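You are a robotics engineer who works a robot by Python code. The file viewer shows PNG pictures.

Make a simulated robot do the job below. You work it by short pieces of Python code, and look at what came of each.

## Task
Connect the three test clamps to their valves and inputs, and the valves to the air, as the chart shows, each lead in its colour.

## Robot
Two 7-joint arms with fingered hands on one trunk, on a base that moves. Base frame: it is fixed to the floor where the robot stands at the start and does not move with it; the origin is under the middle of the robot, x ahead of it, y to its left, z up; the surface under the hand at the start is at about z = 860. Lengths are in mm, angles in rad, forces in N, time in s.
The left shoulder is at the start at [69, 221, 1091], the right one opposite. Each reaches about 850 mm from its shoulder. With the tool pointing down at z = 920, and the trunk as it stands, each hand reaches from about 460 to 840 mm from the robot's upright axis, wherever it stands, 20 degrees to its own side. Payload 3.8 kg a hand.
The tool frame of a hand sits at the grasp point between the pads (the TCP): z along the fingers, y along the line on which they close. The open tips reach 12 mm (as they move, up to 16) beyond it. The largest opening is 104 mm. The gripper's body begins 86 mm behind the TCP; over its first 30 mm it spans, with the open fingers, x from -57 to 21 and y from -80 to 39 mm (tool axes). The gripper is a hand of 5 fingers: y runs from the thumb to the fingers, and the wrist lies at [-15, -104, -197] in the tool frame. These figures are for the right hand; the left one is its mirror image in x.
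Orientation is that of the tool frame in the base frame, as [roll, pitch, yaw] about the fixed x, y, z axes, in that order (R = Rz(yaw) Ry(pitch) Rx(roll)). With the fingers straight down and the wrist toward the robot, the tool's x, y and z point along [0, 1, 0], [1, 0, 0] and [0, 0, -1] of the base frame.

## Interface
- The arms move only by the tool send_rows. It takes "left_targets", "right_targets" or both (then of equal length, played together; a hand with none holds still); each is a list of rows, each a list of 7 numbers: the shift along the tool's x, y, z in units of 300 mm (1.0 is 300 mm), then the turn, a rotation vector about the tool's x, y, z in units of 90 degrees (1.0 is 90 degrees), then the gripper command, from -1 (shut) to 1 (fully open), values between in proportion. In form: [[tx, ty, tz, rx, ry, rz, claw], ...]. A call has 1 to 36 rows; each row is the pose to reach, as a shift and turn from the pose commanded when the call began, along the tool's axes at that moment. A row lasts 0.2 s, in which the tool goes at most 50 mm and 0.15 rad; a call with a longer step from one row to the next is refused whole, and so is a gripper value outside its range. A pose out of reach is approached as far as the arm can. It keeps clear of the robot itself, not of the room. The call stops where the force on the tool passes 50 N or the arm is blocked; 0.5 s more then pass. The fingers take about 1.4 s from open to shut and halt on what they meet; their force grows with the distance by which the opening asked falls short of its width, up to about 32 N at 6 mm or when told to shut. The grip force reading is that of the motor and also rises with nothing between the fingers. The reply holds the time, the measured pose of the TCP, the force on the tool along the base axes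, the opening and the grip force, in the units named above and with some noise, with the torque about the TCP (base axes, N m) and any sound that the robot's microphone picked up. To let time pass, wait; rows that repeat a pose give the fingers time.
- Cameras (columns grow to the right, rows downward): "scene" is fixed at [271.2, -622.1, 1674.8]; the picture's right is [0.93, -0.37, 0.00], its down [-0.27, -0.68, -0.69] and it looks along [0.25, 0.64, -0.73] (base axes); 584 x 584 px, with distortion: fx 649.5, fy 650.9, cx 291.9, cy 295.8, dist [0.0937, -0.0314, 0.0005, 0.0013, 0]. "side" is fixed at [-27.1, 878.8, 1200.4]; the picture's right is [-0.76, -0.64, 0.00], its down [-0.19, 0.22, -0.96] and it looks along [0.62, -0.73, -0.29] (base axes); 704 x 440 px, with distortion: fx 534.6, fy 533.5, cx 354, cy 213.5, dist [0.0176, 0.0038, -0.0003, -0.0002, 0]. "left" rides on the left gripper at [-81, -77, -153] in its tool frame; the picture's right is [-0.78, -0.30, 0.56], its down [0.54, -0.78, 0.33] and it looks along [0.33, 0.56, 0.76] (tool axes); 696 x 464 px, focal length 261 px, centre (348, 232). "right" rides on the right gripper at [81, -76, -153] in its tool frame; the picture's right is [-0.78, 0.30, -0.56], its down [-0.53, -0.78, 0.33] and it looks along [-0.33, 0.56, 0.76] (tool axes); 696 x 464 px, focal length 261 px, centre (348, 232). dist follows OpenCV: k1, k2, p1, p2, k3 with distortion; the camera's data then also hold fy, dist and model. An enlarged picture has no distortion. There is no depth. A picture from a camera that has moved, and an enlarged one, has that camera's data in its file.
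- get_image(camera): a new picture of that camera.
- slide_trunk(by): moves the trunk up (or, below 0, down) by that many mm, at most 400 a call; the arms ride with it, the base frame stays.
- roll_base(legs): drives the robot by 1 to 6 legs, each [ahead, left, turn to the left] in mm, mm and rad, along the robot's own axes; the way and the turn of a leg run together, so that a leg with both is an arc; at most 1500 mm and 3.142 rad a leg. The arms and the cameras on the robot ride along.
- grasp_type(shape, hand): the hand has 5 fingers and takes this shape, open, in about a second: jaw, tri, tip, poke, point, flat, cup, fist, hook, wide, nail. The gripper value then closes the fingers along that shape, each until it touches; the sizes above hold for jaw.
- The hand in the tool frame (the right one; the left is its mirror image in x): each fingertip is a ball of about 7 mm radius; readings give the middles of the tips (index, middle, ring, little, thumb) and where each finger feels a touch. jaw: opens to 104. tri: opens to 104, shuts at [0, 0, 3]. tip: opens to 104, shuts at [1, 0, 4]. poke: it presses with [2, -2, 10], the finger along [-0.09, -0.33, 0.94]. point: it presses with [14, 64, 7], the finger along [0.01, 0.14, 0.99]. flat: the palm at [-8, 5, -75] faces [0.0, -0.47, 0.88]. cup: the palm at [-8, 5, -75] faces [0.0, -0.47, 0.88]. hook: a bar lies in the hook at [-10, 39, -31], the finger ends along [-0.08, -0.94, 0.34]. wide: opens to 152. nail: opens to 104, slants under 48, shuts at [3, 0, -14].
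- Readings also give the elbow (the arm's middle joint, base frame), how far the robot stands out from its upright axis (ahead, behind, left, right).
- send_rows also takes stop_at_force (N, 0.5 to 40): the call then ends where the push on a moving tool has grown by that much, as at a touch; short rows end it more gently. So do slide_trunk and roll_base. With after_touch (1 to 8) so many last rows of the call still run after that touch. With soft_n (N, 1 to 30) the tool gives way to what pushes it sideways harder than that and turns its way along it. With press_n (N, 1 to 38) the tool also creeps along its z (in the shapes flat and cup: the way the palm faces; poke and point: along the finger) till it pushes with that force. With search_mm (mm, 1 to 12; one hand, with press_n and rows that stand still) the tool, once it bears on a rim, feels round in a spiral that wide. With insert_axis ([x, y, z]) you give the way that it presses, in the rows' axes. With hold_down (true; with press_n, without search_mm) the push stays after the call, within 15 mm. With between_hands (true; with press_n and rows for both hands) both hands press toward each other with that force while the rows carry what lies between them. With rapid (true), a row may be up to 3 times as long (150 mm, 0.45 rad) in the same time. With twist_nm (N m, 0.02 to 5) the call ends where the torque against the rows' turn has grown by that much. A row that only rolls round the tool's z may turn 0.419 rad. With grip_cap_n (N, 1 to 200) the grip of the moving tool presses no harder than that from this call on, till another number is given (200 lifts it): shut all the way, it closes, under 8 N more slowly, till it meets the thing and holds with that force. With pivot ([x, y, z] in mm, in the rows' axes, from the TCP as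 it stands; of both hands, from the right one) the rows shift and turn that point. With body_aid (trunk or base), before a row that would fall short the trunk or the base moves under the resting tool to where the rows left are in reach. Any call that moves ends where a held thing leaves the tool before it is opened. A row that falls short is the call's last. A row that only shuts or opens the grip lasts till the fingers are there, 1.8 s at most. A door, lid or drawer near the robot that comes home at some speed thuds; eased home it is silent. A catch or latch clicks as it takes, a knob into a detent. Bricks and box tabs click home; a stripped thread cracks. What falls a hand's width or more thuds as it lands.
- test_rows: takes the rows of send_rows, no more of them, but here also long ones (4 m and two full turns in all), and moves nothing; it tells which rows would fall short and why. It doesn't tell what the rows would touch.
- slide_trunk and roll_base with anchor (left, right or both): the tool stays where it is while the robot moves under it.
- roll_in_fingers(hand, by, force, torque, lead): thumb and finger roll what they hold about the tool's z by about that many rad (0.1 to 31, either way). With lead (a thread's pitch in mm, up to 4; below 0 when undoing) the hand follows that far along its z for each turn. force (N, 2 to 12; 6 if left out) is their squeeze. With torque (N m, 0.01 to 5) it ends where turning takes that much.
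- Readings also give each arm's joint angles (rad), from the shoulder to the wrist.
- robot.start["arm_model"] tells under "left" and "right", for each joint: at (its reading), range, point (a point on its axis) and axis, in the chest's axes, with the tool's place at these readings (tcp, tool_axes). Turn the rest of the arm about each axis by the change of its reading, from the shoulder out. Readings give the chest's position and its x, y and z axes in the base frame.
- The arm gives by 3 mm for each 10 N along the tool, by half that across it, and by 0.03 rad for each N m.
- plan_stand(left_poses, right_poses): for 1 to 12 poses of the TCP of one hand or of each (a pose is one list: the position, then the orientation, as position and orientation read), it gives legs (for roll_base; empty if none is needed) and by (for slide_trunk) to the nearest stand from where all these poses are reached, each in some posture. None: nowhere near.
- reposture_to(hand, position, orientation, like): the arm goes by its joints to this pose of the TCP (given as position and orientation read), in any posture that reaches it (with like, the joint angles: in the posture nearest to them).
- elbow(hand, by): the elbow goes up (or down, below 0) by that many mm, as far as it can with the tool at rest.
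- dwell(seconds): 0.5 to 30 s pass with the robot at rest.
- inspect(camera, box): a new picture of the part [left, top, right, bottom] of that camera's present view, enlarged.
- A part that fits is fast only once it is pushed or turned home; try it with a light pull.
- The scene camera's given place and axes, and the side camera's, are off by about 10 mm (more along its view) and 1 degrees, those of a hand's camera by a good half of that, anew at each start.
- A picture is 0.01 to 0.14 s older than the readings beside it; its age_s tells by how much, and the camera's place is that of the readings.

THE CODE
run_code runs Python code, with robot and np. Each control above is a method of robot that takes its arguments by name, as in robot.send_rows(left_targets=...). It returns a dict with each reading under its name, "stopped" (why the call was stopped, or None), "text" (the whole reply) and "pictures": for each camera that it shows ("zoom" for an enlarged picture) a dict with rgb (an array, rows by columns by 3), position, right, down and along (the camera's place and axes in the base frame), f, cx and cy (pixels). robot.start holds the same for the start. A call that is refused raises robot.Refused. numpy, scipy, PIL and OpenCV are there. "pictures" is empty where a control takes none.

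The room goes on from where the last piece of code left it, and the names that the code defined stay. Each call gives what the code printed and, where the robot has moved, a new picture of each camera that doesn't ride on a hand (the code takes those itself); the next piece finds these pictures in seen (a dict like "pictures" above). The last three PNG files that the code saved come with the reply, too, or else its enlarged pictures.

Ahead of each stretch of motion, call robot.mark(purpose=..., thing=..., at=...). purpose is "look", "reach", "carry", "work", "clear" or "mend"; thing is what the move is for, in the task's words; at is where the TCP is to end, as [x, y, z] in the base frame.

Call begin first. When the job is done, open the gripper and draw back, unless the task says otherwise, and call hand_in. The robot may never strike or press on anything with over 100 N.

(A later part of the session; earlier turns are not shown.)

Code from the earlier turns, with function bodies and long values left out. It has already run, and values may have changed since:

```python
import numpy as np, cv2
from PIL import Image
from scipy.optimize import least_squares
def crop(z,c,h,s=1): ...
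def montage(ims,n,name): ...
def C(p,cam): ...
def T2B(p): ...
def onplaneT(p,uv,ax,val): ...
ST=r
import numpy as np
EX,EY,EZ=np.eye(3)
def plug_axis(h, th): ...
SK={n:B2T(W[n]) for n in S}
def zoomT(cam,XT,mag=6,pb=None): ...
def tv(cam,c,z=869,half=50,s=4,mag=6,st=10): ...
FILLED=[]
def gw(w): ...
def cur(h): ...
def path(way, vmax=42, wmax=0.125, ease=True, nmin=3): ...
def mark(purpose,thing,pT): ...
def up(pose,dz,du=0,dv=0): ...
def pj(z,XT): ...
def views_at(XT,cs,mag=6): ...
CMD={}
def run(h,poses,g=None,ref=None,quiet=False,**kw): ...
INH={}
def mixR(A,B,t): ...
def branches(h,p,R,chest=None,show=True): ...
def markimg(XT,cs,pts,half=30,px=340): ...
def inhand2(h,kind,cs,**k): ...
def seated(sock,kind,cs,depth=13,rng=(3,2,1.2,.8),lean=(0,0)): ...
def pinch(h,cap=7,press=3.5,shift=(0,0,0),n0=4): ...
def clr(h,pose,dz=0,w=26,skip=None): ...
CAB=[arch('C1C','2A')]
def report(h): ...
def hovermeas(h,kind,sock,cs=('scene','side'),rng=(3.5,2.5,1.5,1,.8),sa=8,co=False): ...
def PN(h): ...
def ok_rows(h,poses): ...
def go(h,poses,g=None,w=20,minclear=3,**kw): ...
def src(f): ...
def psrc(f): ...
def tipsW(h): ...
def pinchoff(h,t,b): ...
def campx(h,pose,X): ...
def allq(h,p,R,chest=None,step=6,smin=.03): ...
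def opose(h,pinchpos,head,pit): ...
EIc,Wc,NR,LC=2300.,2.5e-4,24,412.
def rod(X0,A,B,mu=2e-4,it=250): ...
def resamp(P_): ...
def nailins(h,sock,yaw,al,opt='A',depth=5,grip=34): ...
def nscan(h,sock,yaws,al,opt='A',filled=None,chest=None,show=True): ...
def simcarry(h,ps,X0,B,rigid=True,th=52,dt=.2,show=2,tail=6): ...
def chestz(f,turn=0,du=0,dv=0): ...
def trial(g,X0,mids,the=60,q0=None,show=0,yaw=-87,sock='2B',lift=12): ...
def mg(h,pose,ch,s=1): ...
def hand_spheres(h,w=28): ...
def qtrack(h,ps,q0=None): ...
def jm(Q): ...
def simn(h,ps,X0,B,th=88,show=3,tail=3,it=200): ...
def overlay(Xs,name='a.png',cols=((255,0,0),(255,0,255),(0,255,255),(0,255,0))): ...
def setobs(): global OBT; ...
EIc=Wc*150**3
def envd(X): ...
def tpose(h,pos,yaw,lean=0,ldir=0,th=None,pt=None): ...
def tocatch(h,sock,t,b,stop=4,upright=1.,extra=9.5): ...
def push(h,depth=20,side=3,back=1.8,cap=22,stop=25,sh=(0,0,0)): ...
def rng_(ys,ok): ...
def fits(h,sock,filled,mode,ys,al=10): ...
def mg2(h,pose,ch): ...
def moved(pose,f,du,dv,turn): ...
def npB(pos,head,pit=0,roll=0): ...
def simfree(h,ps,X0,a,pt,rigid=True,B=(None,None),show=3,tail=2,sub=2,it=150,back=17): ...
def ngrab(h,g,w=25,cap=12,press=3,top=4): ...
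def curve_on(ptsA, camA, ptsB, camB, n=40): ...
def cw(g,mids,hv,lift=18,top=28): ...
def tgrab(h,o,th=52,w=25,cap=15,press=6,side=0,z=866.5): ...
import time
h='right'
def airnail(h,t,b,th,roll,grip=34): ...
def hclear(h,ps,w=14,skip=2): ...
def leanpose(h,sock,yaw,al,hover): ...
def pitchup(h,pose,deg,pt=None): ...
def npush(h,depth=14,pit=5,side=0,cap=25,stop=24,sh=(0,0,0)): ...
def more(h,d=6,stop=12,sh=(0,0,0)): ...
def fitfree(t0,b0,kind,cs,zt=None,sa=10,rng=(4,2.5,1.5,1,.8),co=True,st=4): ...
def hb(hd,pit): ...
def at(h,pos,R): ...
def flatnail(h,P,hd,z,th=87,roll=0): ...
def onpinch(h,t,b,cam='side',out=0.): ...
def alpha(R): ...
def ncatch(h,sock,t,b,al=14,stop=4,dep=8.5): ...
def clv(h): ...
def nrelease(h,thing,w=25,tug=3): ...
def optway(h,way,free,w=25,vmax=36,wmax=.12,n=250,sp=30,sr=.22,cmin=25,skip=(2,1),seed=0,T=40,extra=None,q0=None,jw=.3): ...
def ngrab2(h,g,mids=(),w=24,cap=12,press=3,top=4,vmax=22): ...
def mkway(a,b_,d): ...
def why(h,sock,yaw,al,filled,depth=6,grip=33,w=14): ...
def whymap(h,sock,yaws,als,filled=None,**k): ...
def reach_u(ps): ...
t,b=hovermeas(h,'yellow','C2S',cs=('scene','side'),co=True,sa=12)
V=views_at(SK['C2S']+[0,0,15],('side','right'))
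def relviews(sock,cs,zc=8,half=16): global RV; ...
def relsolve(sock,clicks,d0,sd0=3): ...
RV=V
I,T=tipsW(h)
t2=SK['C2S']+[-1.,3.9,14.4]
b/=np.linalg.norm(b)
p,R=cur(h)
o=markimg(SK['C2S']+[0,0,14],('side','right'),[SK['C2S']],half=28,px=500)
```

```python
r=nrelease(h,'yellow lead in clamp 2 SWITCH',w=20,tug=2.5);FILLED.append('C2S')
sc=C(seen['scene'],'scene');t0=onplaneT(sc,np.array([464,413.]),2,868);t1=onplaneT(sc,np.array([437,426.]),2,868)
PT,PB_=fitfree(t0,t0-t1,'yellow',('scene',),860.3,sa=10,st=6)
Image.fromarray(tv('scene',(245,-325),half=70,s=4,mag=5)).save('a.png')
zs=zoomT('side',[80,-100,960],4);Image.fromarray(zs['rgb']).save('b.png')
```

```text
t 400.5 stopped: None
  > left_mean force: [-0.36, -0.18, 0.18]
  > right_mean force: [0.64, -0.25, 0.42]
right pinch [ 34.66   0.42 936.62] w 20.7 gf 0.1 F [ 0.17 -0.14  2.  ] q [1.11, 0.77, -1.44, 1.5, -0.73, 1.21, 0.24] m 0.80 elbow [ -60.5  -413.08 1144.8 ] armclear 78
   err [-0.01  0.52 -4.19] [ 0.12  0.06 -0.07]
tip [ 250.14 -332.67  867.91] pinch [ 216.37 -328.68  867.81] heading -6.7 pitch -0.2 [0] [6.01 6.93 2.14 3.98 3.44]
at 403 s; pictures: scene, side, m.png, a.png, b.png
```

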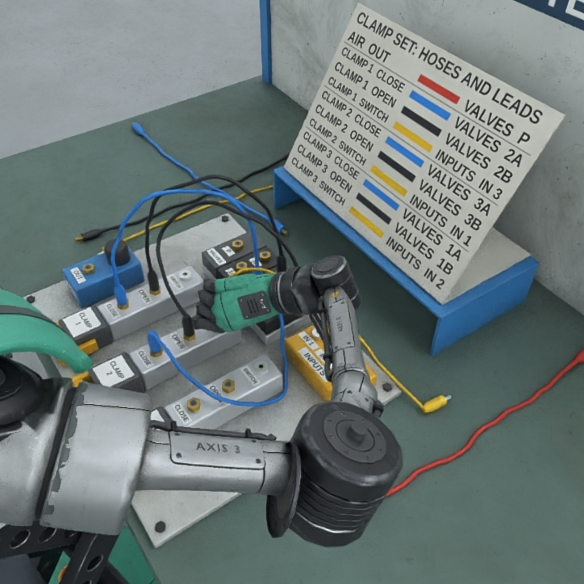

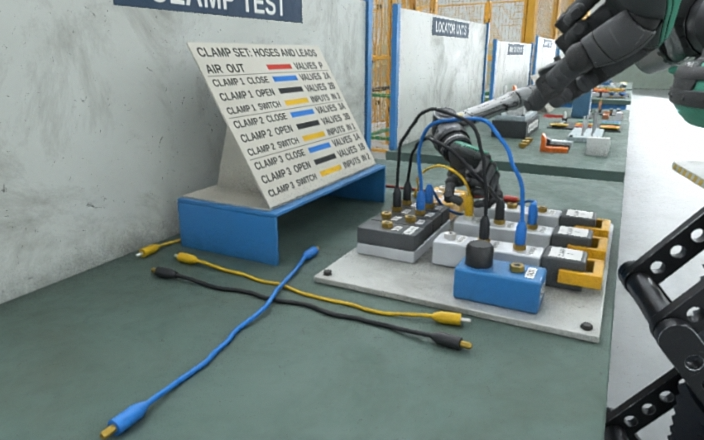

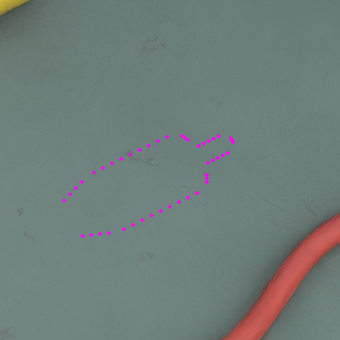

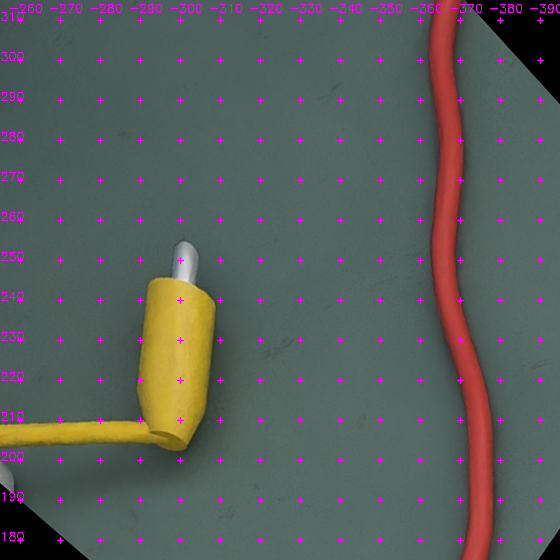

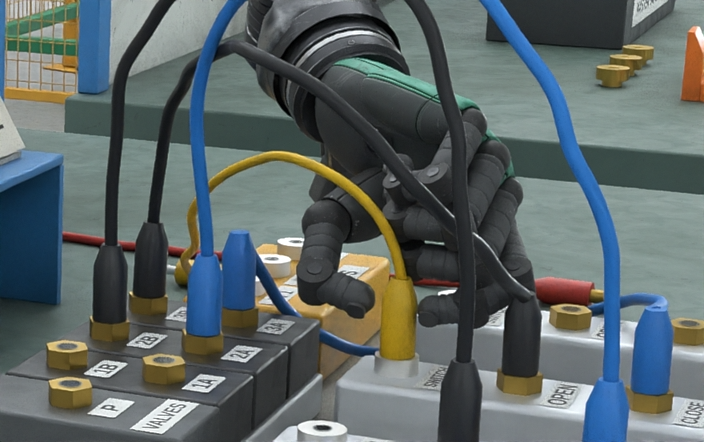

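```python
PT,PB_=fitfree(np.array([253,-302,868.]),hb(-5,0),'yellow',('scene',),860.3,sa=10,st=6)
KY=np.array([SK['C2S']+[0,0,36],(40,-22,990),(70,-30,1018),(110,-50,1015),(150,-85,990),(185,-140,945),(203,-200,900),(206,-260,872),(205,-297,868)],float)
overlay([resamp(KY)],'b.png')
CAB.append(KY);setobs()
g=flatnail(h,PT-PB_*33,-5,868.3,76,-1.5);clr(h,g,w=23);branches(h,*g)
c=cur(h);pre=(g[0]-g[1][:,2]*50,g[1])
way=[c,(c[0]-c[1][:,2]*40+[0,0,0],c[1]),at(h,(40,-130,1020),mixR(c[1],g[1],.25)),at(h,(150,-280,1000),mixR(c[1],g[1],.8)),pre]
ps=optway(h,way,[2,3],w=21,n=200,skip=(3,1),jw=.4);print(hclear(h,ps,21).round())
```

```text
tip [ 254.43 -301.3   867.72] pinch [ 220.62 -297.72  868.15] heading -6.0 pitch 0.7 [44] [0.37 0.25 0.54 0.74 0.45]
clear env 1 table [  3. -30. -15.] | nuts 26 [ -15.  -55. -135.] | plugs 112 [ -15. -104. -197.]
   q6+1 0.49 [1.51, 0.66, -2.05, 1.31, -2.05, 1.52, -0.35] elbow [ -28.96 -382.93 1210.04]
   q6-1 0.32 [1.23, 0.72, -1.61, 1.31, 0.81, -1.68, 2.68] elbow [ -48.43 -399.31 1158.89]
opt: 200 tries J 8.1 rows 22 jm 0.32 clear 33 jump 0.12 qend [1.49, 0.78, -1.86, 1.47, -2.14, 1.69, -0.38] [[-1.3, -1.0, 1.3, 0.4, -0.6, -0.7], [1.2, 1.1, -1.9, 1.8, 0.1, 0.1]] (True, 'every row is in reach')
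[ -3.  20.  40.  56.  84. 116. 124. 121. 107.  93.  73.  53.  41.  33.  34.  41.  42.  41.  37.  34.  33.  32.]
at 403 s; pictures: scene, side, m.png, b.png
```

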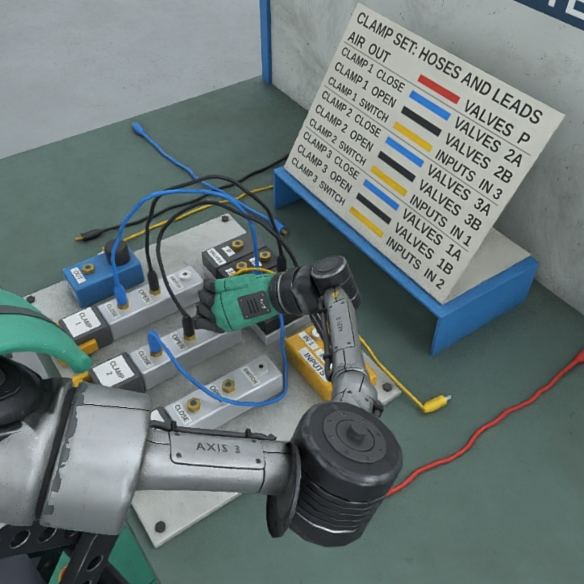

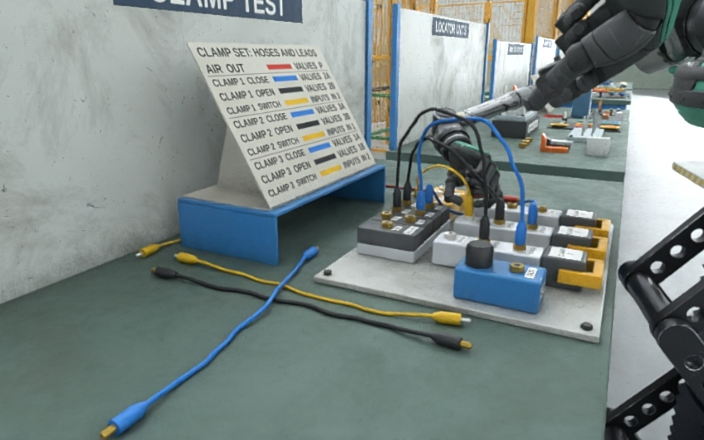

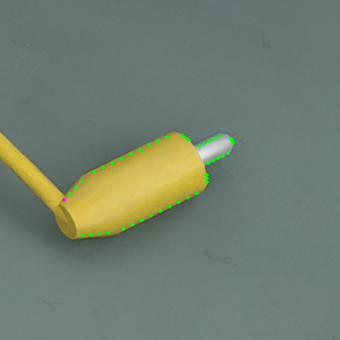

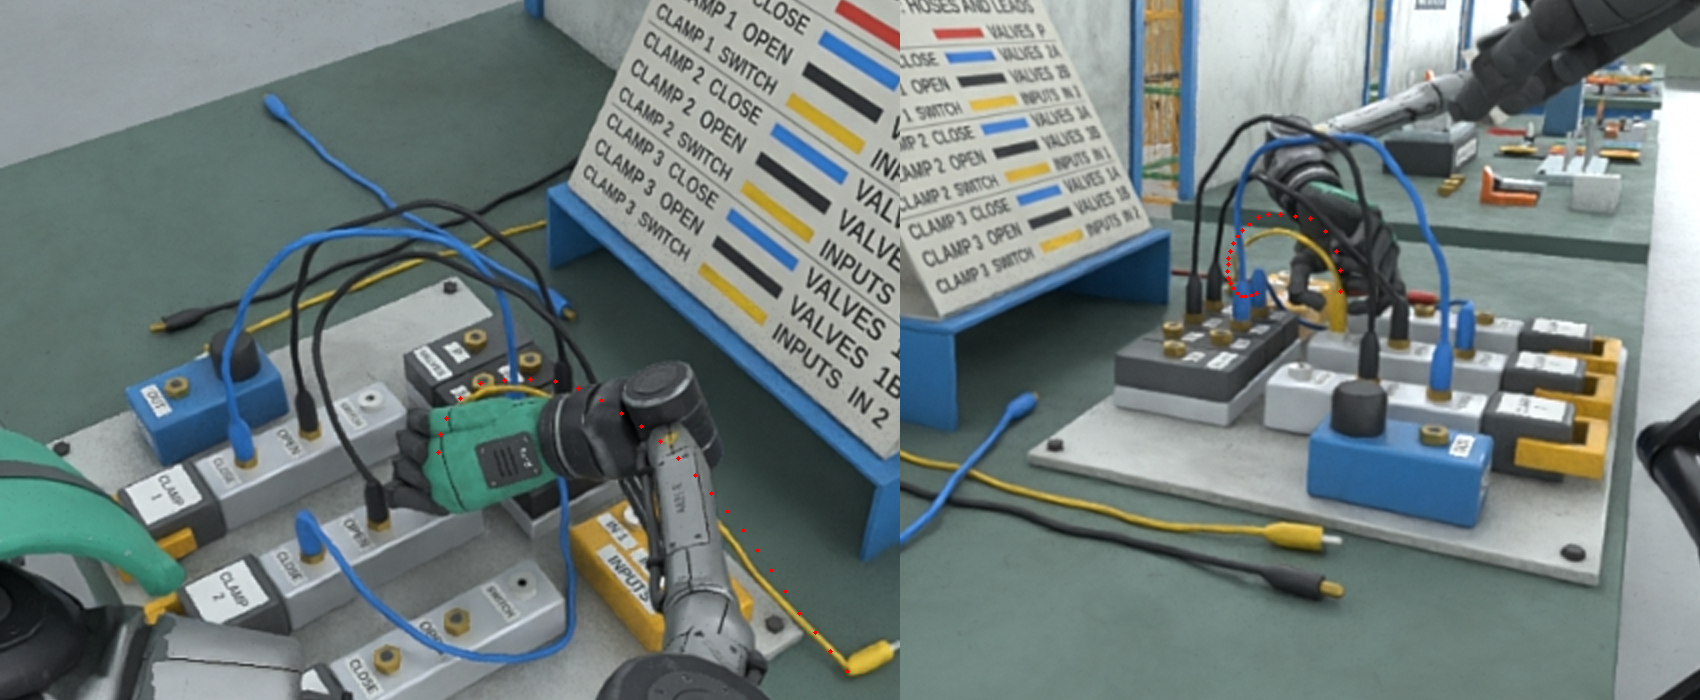

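```python
mark('reach','yellow lead for input IN 1',g[0])
gs=np.r_[[gw(20)]*3,[gw(23)]*(len(ps)-3)]
r=go(h,ps,gs,w=21,minclear=-5)
t,b,tl0=seated('C2S','yellow',('scene','side'))
p=robot.get_image(camera='right')['pictures']['right'];Image.fromarray(cv2.resize(p['rgb'],None,fx=1.5,fy=1.5)).save('a.png')
PT,PB_=fitfree(PT,PB_,'yellow',('scene','right'),860.3,sa=15,st=10)
```

```text
22 rows; min: hand 23@0, plugs -2@0, arm 82@0, other 447@0, body 181@6, joint% 32@21 valves  jump 0.12 qend [1.49, 0.78, -1.86, 1.47, -2.14, 1.69, -0.38]
t 408.2 stopped: None
right pinch [ 212.57 -297.03  898.22] w 23.3 gf 0.2 F [ 0.2  -0.46 -0.6 ] q [1.46, 0.79, -1.82, 1.48, -2.17, 1.71, -0.39] m 0.29 elbow [ -43.84 -416.54 1204.1 ] armclear 121
   err [ 0.71 -0.34 -0.41] [-0.21 -0.08  0.08]
C2S depth 13.5 lean [ 0.49 -2.3 ] edges [28, 22] sd [0.11 0.21 0.19 0.37 0.61]
tip [ 254.43 -301.3   867.65] pinch [ 220.62 -297.72  868.05] heading -6.0 pitch 0.7 [0, 0] [10.02 11.27  1.79  6.45  6.31]
at 408 s; pictures: scene, side, a.png, m.png
```

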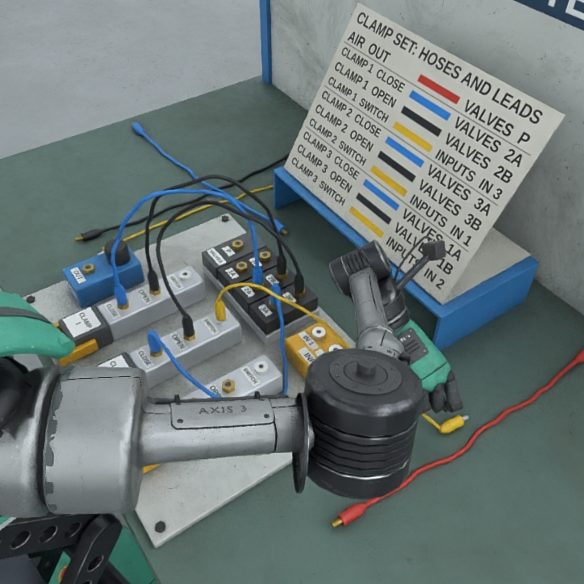

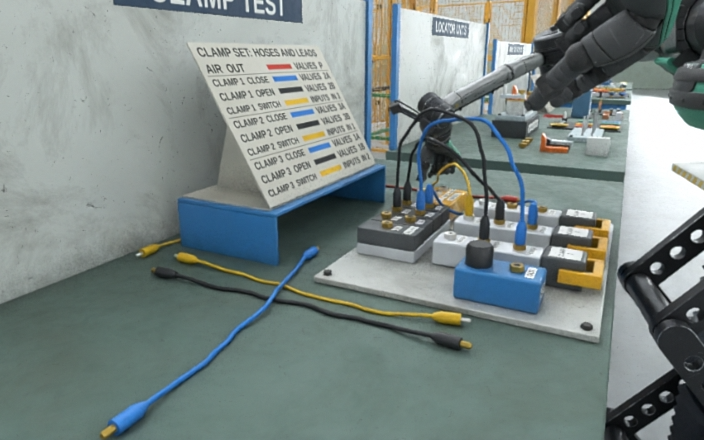

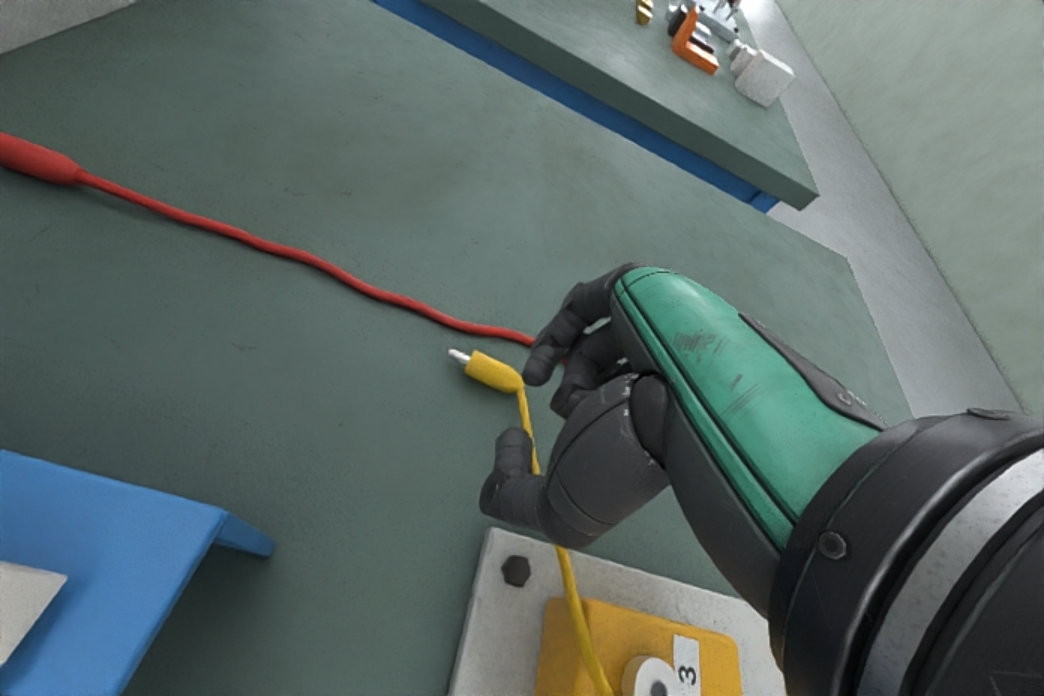

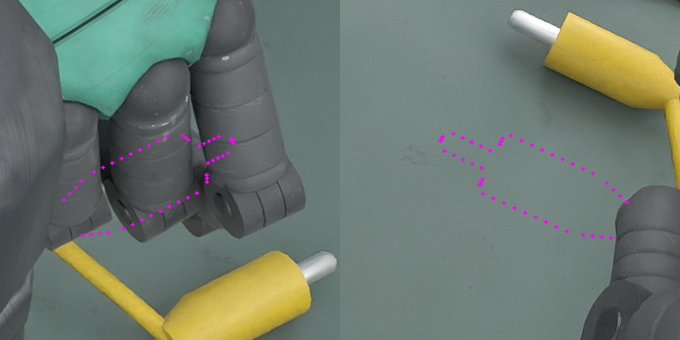

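```python
pr=C(p,'right');t0=onplaneT(pr,np.array([449,352.])/1.5,2,867.8);t1=onplaneT(pr,np.array([521,385.])/1.5,2,867.8)
PT,PB_=fitfree(t0,t0-t1,'yellow',('scene','right'),860.3,sa=8,st=5)
print([onplaneT(pr,np.array(px)/1.5,2,863.3).round() for px in((450,322),(490,331),(530,341))])
print([onplaneT(pr,np.array(px)/1.5,2,z_).round() for px,z_ in(((523,400),868),((535,465),872),((565,560),885))])
```

```text
tip [ 250.48 -340.24  868.54] pinch [ 216.71 -336.36  868.11] heading -6.5 pitch -0.7 [44, 41] [0.38 0.22 0.5  0.2  0.27]
[array([ 255., -363.,  863.]), array([ 229., -368.,  863.]), array([ 201., -373.,  863.])]
[array([ 198., -327.,  868.]), array([ 185., -290.,  872.]), array([ 167., -247.,  885.])]
at 408 s; pictures: m.png
```

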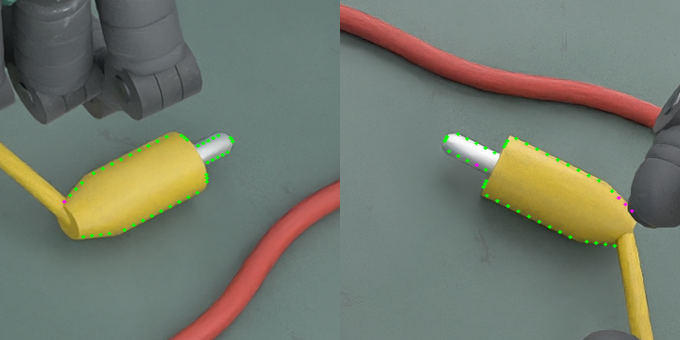

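```python
P0=PT-PB_*31.5;lv=np.array([np.sin(np.radians(6)),np.cos(np.radians(6)),0])
s1=flatnail(h,P0+lv*1.5,-6,875.5,76,-1.5);s2=flatnail(h,P0+lv*14,-5,875,76,-1.5);s3=flatnail(h,P0+lv*24,-4,872,76,-1.5)
c=cur(h);ps=path([c,up(s1,18),s1],vmax=16,nmin=2)+path([s1,s2,s3],vmax=8,nmin=2)
mark('reach','yellow lead for input IN 1',s3[0])
r=run(h,ps,gw(23),ref=c)
PT,PB_=fitfree(PT+lv*20,PB_,'yellow',('scene','right'),860.3,sa=15,st=8)
I,T=tipsW(h);print((I+T)/2)
```

```text
t 410.9 stopped: None
right pinch [ 222.69 -314.52  854.31] w 23.4 gf 0.1 F [0.12 0.07 0.5 ] q [1.39, 0.76, -1.84, 1.36, -2.2, 1.6, -0.42] m 0.41 elbow [ -45.2  -406.94 1185.8 ] armclear 77
   err [-1.19 -0.59  0.49] [-0.24  0.26 -0.02]
tip [ 251.79 -315.25  871.58] pinch [ 217.96 -316.07  868.34] heading 1.4 pitch -5.5 [0, 39] [1.49 1.71 1.04 0.23 1.51]
[ 221.15 -314.09  872.87]
at 411 s; pictures: scene, side, m.png
```

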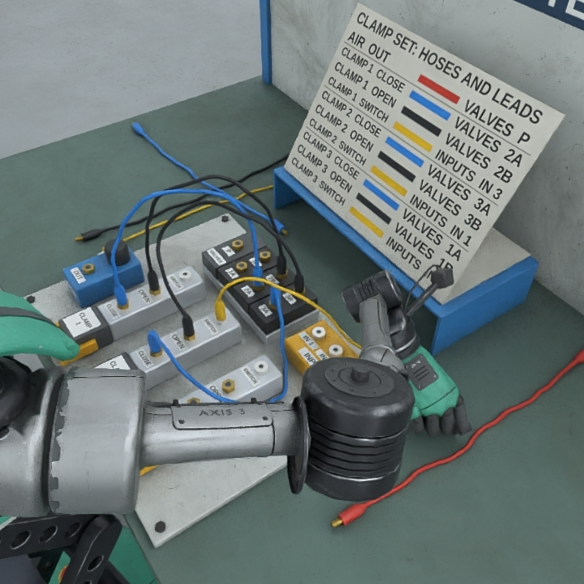

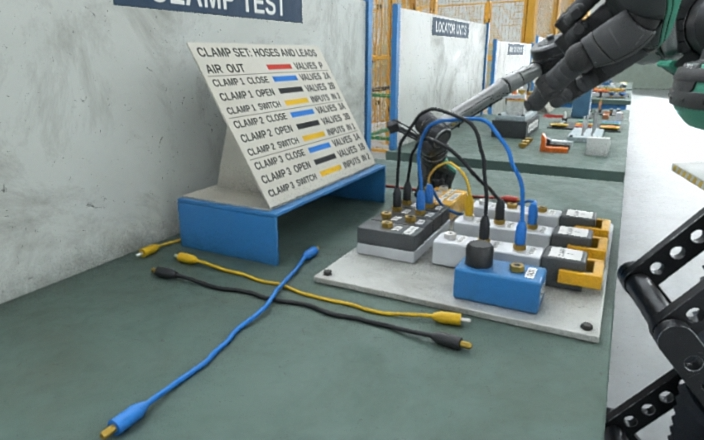

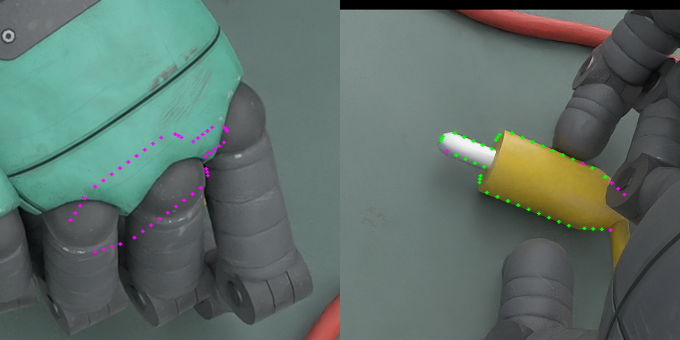

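```python
CMD[h]=None
r=pinch(h,cap=12,press=3,shift=(-1.2,-1.2,0),n0=3)
print(ST['right_fingertips'],[x.round(1) for x in tipsW(h)])
p,R=cur(h);INH[h]=((PT-p)@R,PB_@R)
t,b,tl=inhand2(h,'yellow',('side','right'));report(h);montage(tl,len(tl),'m.png')
for y in(25,40,55,70,85):print(y);branches(h,*nailins(h,'IN1',y,16))
```

```text
t 414.1 stopped: None
  > left_mean force: [0.07, 0.02, -0.02]
  > right_mean force: [0.03, 0.03, 1.47]
  > right_touch: [[3.9, 8.2, -13.7], -, -, -, [2.6, -7.2, -15.4]]
right pinch [ 222.22 -314.3   848.81] w 10.9 gf 11.8 F [ 0.1  -0.02  2.  ] q [1.38, 0.75, -1.84, 1.35, -2.21, 1.59, -0.42] m 0.42 elbow [ -44.59 -407.4  1185.3 ] armclear 71
   err [ 0.74  1.42 -5.5 ] [0.11 0.05 0.03]
[[4.2, 12.0, -14.1], [-8.0, -1.6, -57.6], [-25.3, -5.7, -65.0], [-37.0, -6.0, -72.1], [2.8, -12.4, -16.1]] [array([ 221.3, -325.7,  867.5]), array([ 221.1, -301.2,  868.4])]
tip [ 252.26 -311.28  871.49] moved in hand [ 0.47  3.97 -0.09] lean [57.07  3.15] edges [8, 32] sd [1.36 1.57 0.67 0.25 1.06]
in hand: theta 80.6 skew -7.0 pinch from tip 31.3 lateral -0.5 outward -1.3
25
   q6+1 0.60 [1.27, 1.23, -1.89, 1.92, 1.06, 0.34, -1.28] elbow [-128.35 -515.69 1196.77]
   q6-1 0.60 [1.27, 1.23, -1.89, 1.92, -2.09, -0.34, 1.86] elbow [-128.35 -515.69 1196.77]
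40
   q6+1 0.69 [1.24, 1.19, -1.81, 1.74, 0.25, 0.55, -0.54] elbow [-120.84 -508.86 1192.51]
   q6-1 0.34 [0.07, 0.31, 0.1, 1.74, 1.57, -1.24, -2.66] elbow [-245.46 -366.78  972.64]
55
   q6+1 0.75 [1.26, 1.09, -1.78, 1.52, -0.0, 0.88, -0.34] elbow [-100.29 -488.78 1186.  ]
   q6-1 0.22 [0.26, 0.24, 0.17, 1.52, 1.56, -1.61, -2.78] elbow [-198.88 -337.3   978.84]
70
   q6+1 0.74 [1.28, 0.94, -1.77, 1.26, -0.12, 1.23, -0.3] elbow [ -73.17 -454.56 1177.25]
   q6-1 0.10 [0.45, 0.27, 0.11, 1.26, 1.58, -1.86, -2.91] elbow [-148.56 -331.55 1002.61]
85
   q6+1 0.43 [1.41, 0.7, -2.03, 0.93, -0.02, 1.57, -0.42] elbow [ -36.76 -394.66 1185.69]
   q6-1 0.11 [1.15, 0.74, -1.49, 0.93, 2.74, -1.61, 2.9] elbow [ -55.38 -405.89 1144.44]
at 414 s; pictures: scene, side, m.png
```

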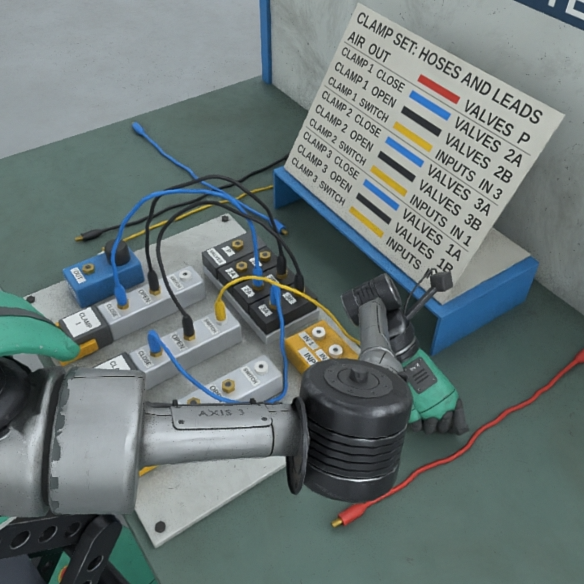

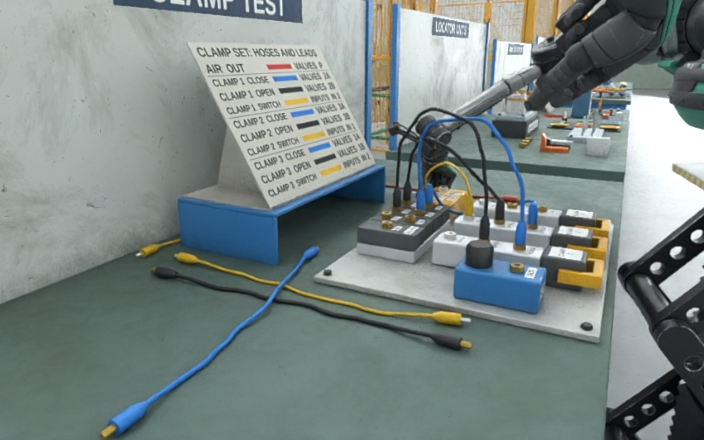

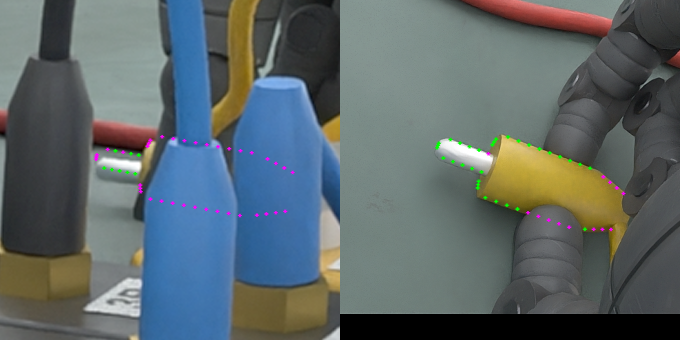

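```python
CAB.pop();setobs()
c=cur(h);INH[h]=(np.array([34.3,-3.5,-9.]),plug_axis(h,np.radians(79)))
X0=resamp([(204,-313,868),(192,-270,880),(180,-220,915),(165,-165,955),(140,-110,995),(100,-60,1015),(60,-30,1008),(36,-20,980),SK['C2S']+[0,0,36]]);print(np.linalg.norm(np.diff(X0,axis=0),axis=1).sum())
hv=leanpose(h,'IN1',68,15,10);print(hclear(h,[hv,up(hv,-17)]))
way=[c,up(c,22),at(h,(190,-300,945),mixR(c[1],hv[1],.35)),at(h,(140,-215,985),mixR(c[1],hv[1],.8)),up(hv,14),hv]
ps=optway(h,way,[2,3],w=14,vmax=28,wmax=.11,n=150,sp=12,skip=(2,3))
o=simfree(h,ps,X0,INH[h][1],PN(h),rigid=False,B=(SK['C2S']+[0,0,36],EZ),show=4,back=17,tail=5)
```

```text
432.22055388208884
[13.12 -2.02]
opt: 150 tries J 6.5 rows 25 jm 0.30 clear 30 jump 0.10 qend [1.1, 0.99, -1.48, 1.33, -0.27, 1.19, -0.19] [[-0.2, -0.2, 0.2, -0.4, -0.6, 0.0], [-0.0, -0.3, -0.5, -1.1, -0.0, 0.0]] (True, 'every row is in reach')
0 [ 220. -313.  875.] piv 0 skew 0 q1 [ 162. -237.  931.] mid [ 119. -162.  987.] q3 [  70.  -78. 1017.] end [ 33. -18. 956.] dir 121/81
4 [ 208. -311.  927.] piv 0 skew 0 q1 [ 152. -232.  989.] mid [ 109. -153. 1037.] q3 [  60.  -65. 1037.] end [ 33. -18. 956.] dir 119/84
8 [ 183. -299.  951.] piv 0 skew 0 q1 [ 137. -222. 1027.] mid [  96. -140. 1070.] q3 [  52.  -54. 1047.] end [ 33. -18. 956.] dir 118/87
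12 [ 157. -269.  970.] piv 0 skew 0 q1 [ 122. -202. 1062.] mid [  83. -118. 1102.] q3 [  44.  -40. 1055.] end [ 33. -18. 956.] dir 119/89
16 [ 140. -223.  980.] piv 0 skew 0 q1 [ 112. -176. 1085.] mid [  70.  -95. 1122.] q3 [  37.  -28. 1058.] end [ 33. -18. 956.] dir -46/90
20 [ 140. -148.  977.] piv 0 skew 0 q1 [ 108. -149. 1090.] mid [  49.  -85. 1131.] q3 [  25.  -24. 1059.] end [ 33. -18. 956.] dir -20/88
24 [ 140. -121.  961.] piv 0 skew 0 q1 [ 109. -151. 1070.] mid [  46. -101. 1120.] q3 [  23.  -31. 1057.] end [ 33. -18. 956.] dir 3/88
26 [ 140. -121.  961.] piv 0 skew 0 q1 [ 106. -154. 1068.] mid [  43. -104. 1118.] q3 [  22.  -33. 1057.] end [ 33. -18. 956.] dir 7/88
at 414 s; pictures: scene, side
```

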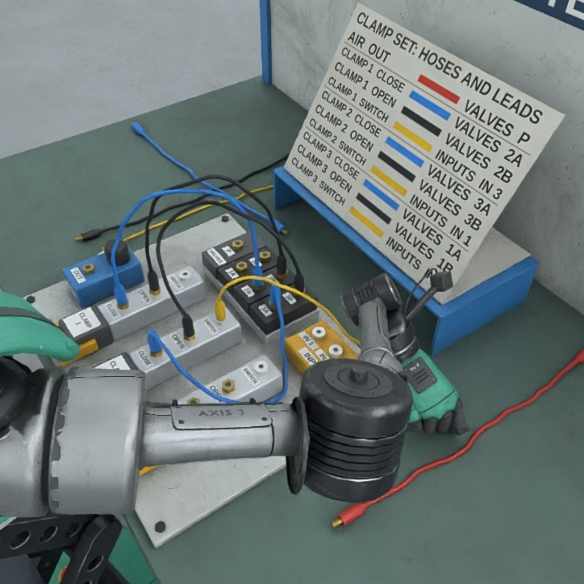

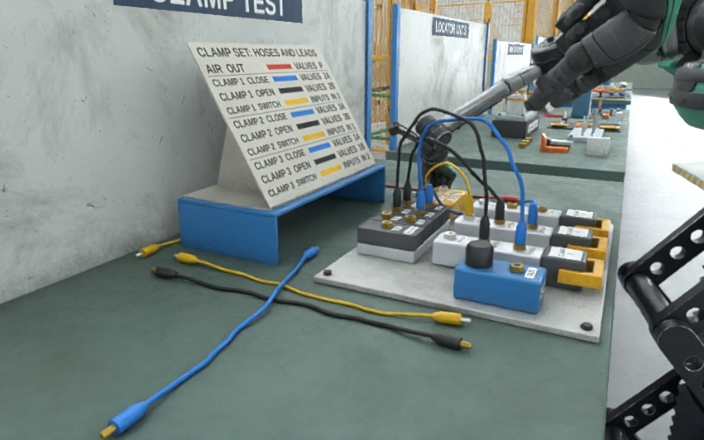

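```python
mark('carry','yellow lead to input IN 1',hv[0])
r=go(h,ps,-1,w=14,ref=c)
time.sleep(1.5)
t,b=hovermeas(h,'yellow','IN1',cs=('scene','side'),co=True,sa=12)
relviews('IN1',('side','right'))
```

```text
25 rows; min: hand 7@0, plugs 53@24, arm 79@0, other 465@0, body 247@0, joint% 30@4 table  jump 0.10 qend [1.1, 0.99, -1.48, 1.33, -0.27, 1.19, -0.19]
t 419.5 stopped: None
  > right_touch: [[2.9, 6.7, -14.4], -, -, -, [3.5, -9.1, -14.7]]
right pinch [ 144.76 -103.51  955.23] w 10.0 gf 11.8 F [-0.16 -1.09 -0.4 ] q [0.87, 0.94, -1.16, 1.31, -0.47, 1.23, -0.1] m 0.78 elbow [-107.46 -465.44 1130.7 ] armclear 84
   err [-1.15  0.84 -3.18] [ 0.27 -0.1  -0.18]
in hand: theta 79.1 skew -2.0 pinch from tip 32.1 lateral -2.2 outward -0.7
tip-socket [-0.22  0.51  6.63] lean [ 0.36 -4.28] edges [0, 13, 28] sd [0.75 2.29 0.59 1.44 2.21] [array([-2.04, -1.  , -1.09])]
at 420 s; pictures: scene, side, m.png, a.png
```

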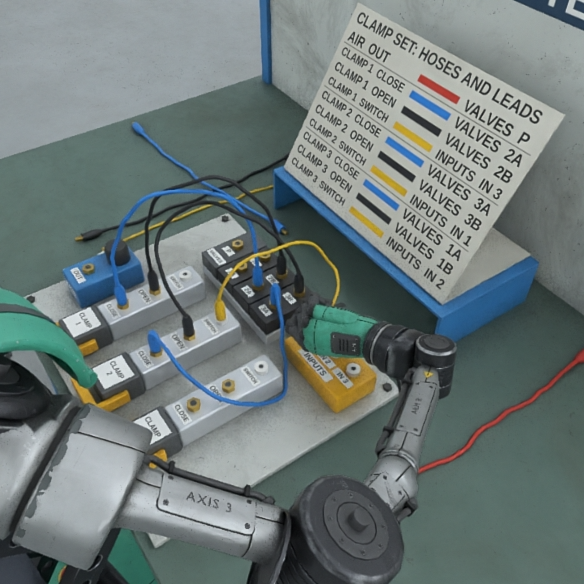

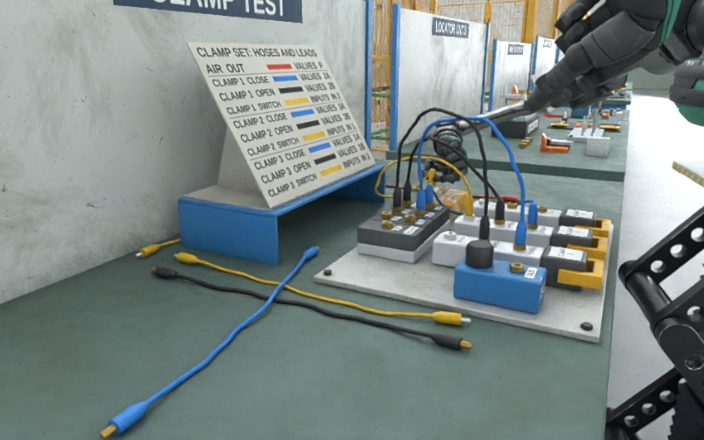

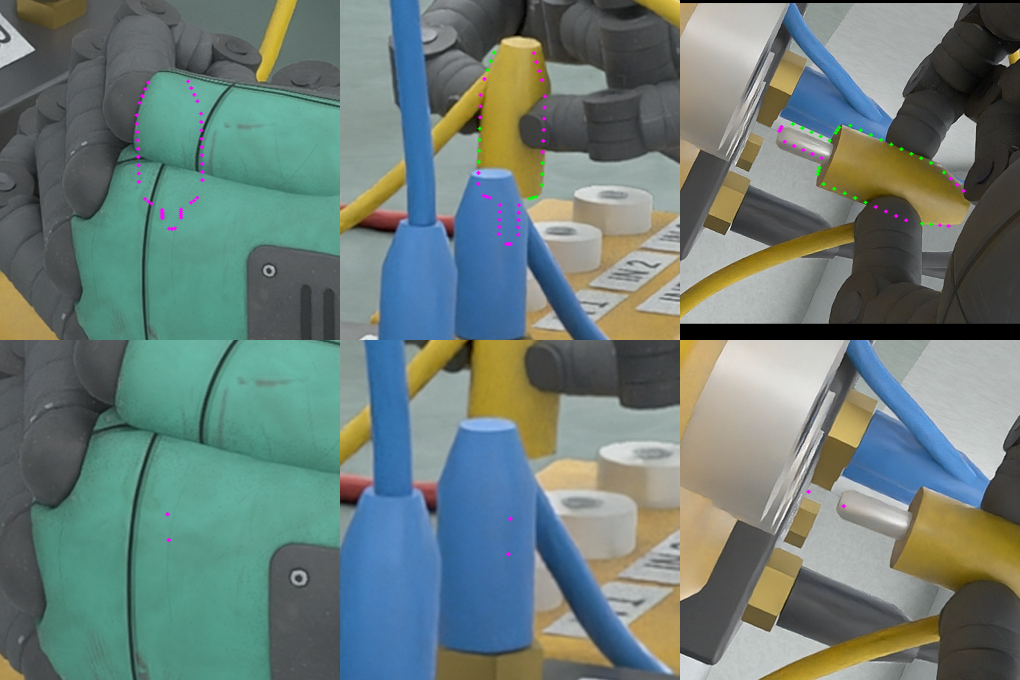

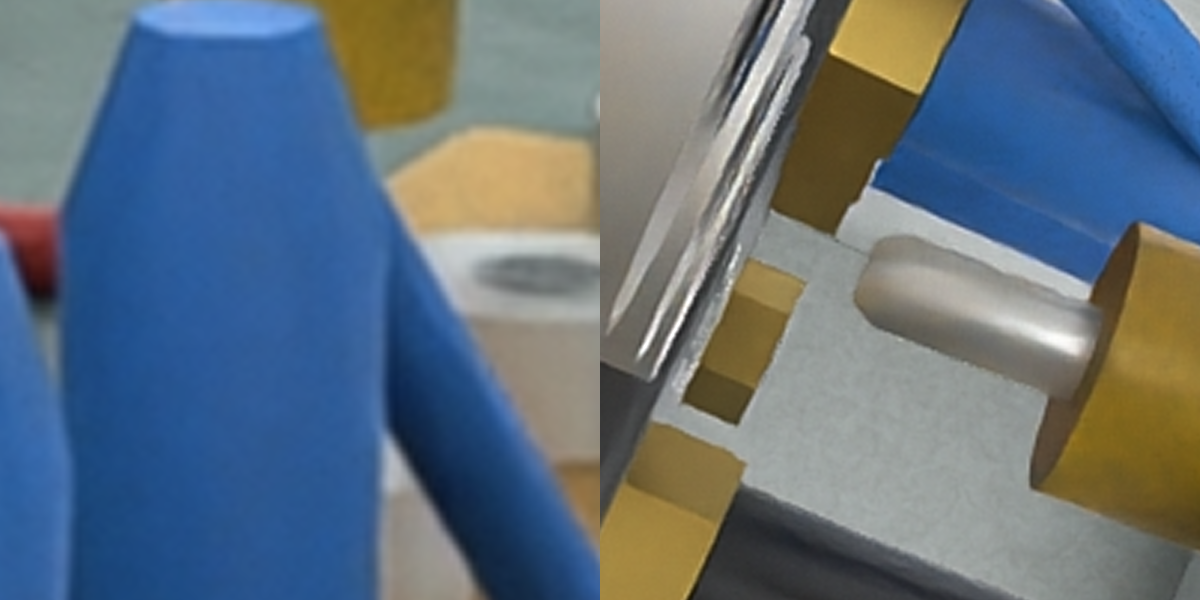

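```python
I,T=tipsW(h);m=(I+T)/2;print(m-SK['IN1'],m+b*32.1-SK['IN1'])
t2=m+b*32.1;t2[0]=SK['IN1'][0]+.35-.1*(t2[1]-SK['IN1'][1]);t2[1]-=.3;print(t2-SK['IN1'])
mark('work','yellow lead into input IN 1',cur(h)[0]-[0,0,21])
r=ncatch(h,'IN1',t2,b,al=17,stop=3.5,dep=7.5)
o=markimg(SK['IN1']+[0,0,14],('side','right'),[SK['IN1']],half=28,px=500);montage(o,2,'a.png')
```

```text
[-2.12  4.43 38.51] [-1.92  2.03  6.5 ]
[0.15 1.73 6.5 ]
clear [ 9.  8.  7.  5.  3.  2.  1.  0. -1.]
t 421.8 stopped: None
  > right_touch: [[3.4, 6.9, -13.5], -, -, -, [3.4, -8.3, -15.0]]
right pinch [ 145.01 -109.18  943.47] w 9.9 gf 12.0 F [-0.75 -0.54  2.1 ] q [0.88, 0.94, -1.18, 1.3, -0.5, 1.23, -0.08] m 0.78 elbow [-102.49 -465.31 1131.1 ] armclear 85
   err [ 0.23 -1.45  2.87] [-0.41 -0.26  0.16]
pinch over socket [ 0.27 -1.44 27.6 ] L 32.1
at 422 s; pictures: scene, side, a.png
```

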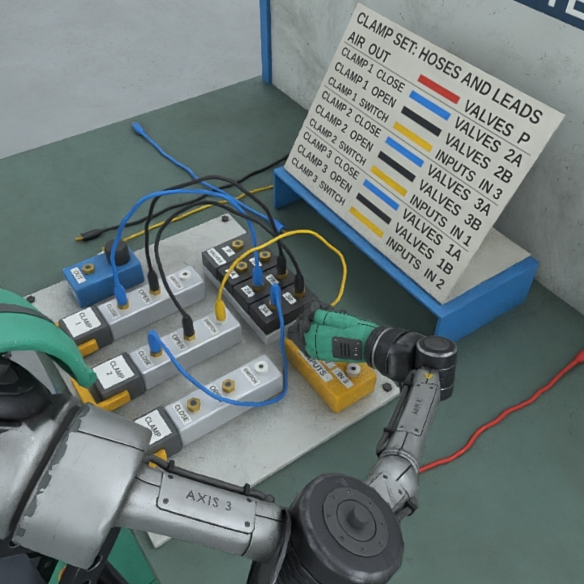

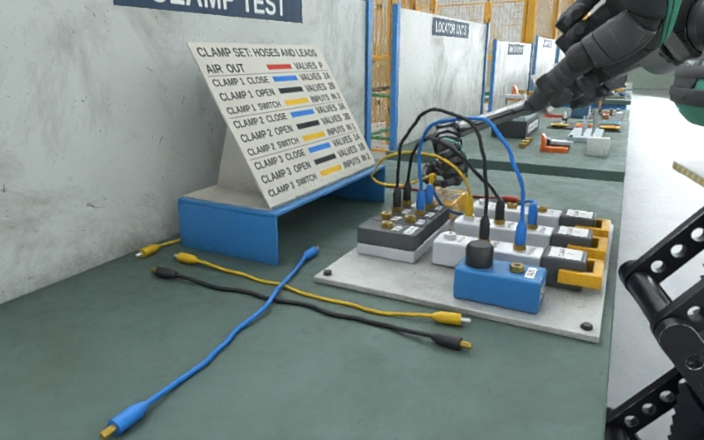

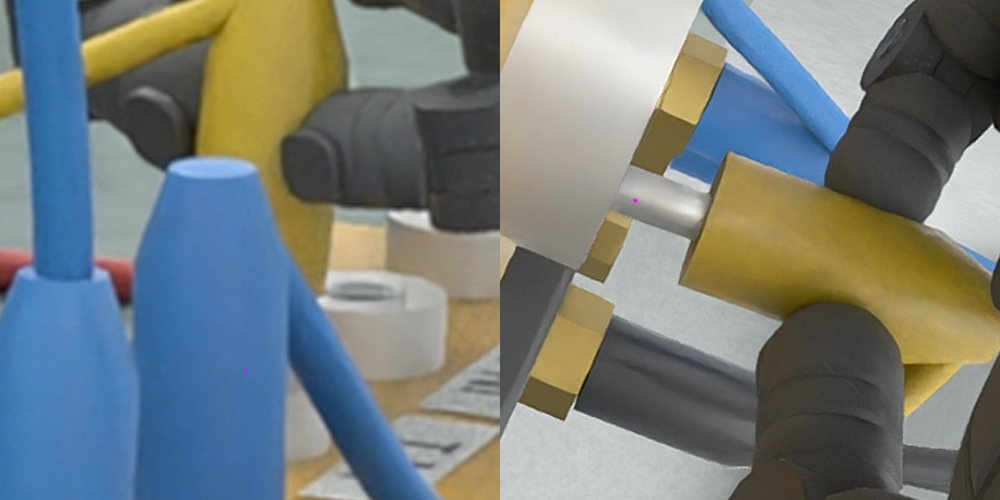

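```python
r=npush(h,17,5,side=2.2,stop=22,sh=(2.2,1.2,-.5))
o=markimg(SK['IN1']+[0,0,14],('side','right'),[SK['IN1']],half=28,px=500);montage(o,2,'a.png')
```

```text
clear [-2.14]
t 424.0 stopped: None
  > right_touch: [[2.8, 7.6, -13.9], -, -, -, [1.7, -7.9, -16.3]]
  > heard: snap
right pinch [ 148.11 -108.6   929.88] w 9.4 gf 25.3 F [-3.67  0.59 13.1 ] q [0.92, 0.91, -1.21, 1.26, -0.55, 1.23, -0.01] m 0.77 elbow [ -97.71 -455.88 1132.1 ] armclear 81
   err [-0.99  0.54  5.45] [ 0.53  0.5  -0.14]
[2.7, 11.2, -14.0] [1.3, -11.7, -15.7]
at 424 s; pictures: scene, side, a.png
```

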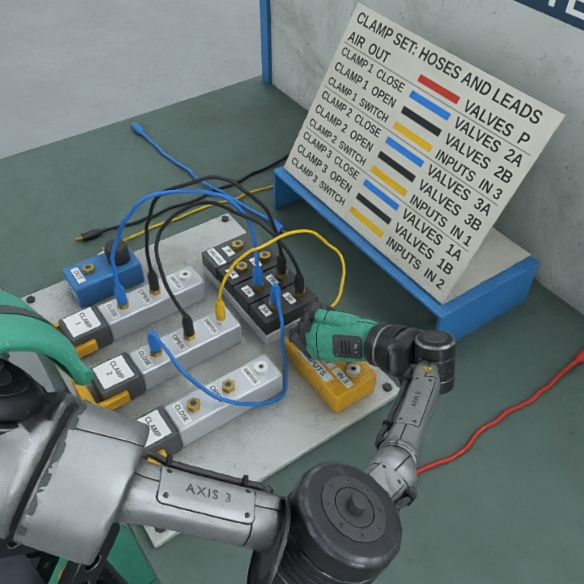

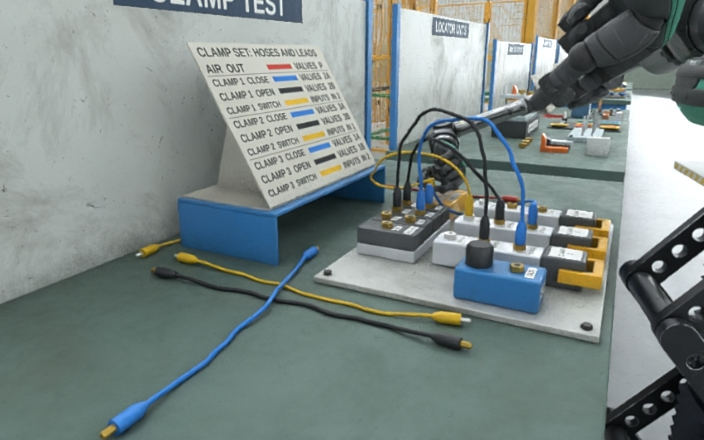

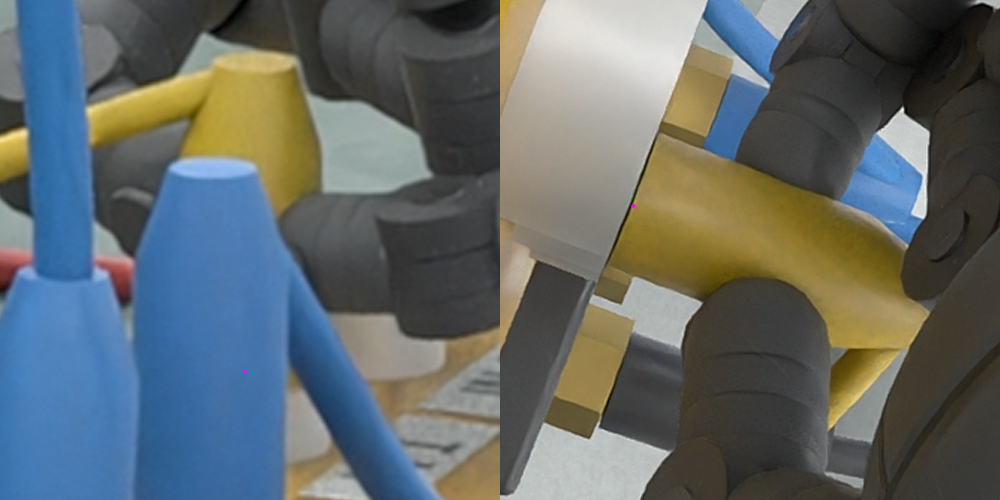

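```python
r=nrelease(h,'yellow lead in input IN 1',w=22,tug=2.5);FILLED.append('IN1')
zA=zoomT('scene',[60,20,1000],2);zB=zoomT('side',[60,0,990],3)
Image.fromarray(cv2.resize(zA['rgb'],None,fx=2,fy=2,interpolation=cv2.INTER_CUBIC)).save('a.png');Image.fromarray(cv2.resize(zB['rgb'],None,fx=2,fy=2,interpolation=cv2.INTER_CUBIC)).save('b.png')
print(Wc, EIc, LC, NR)
```

```text
t 426.1 stopped: None
  > left_mean force: [-0.14, 0.14, -0.2]
  > right_mean force: [0.17, -0.72, 0.6]
  > right_touch: [-, [-10.5, 2.6, -23.5], -, -, -]
right pinch [ 146.87 -108.2   931.57] w 22.4 gf 0.1 F [ 0.42 -1.65  1.  ] q [0.92, 0.92, -1.21, 1.28, -0.55, 1.23, 0.0] m 0.78 elbow [ -96.82 -460.21 1133.3 ] armclear 84
   err [-0.25 -0.14 -6.25] [-0.09 -0.06  0.02]
0.00025 843.75 412.0 24
at 426 s; pictures: scene, side, a.png, b.png
```

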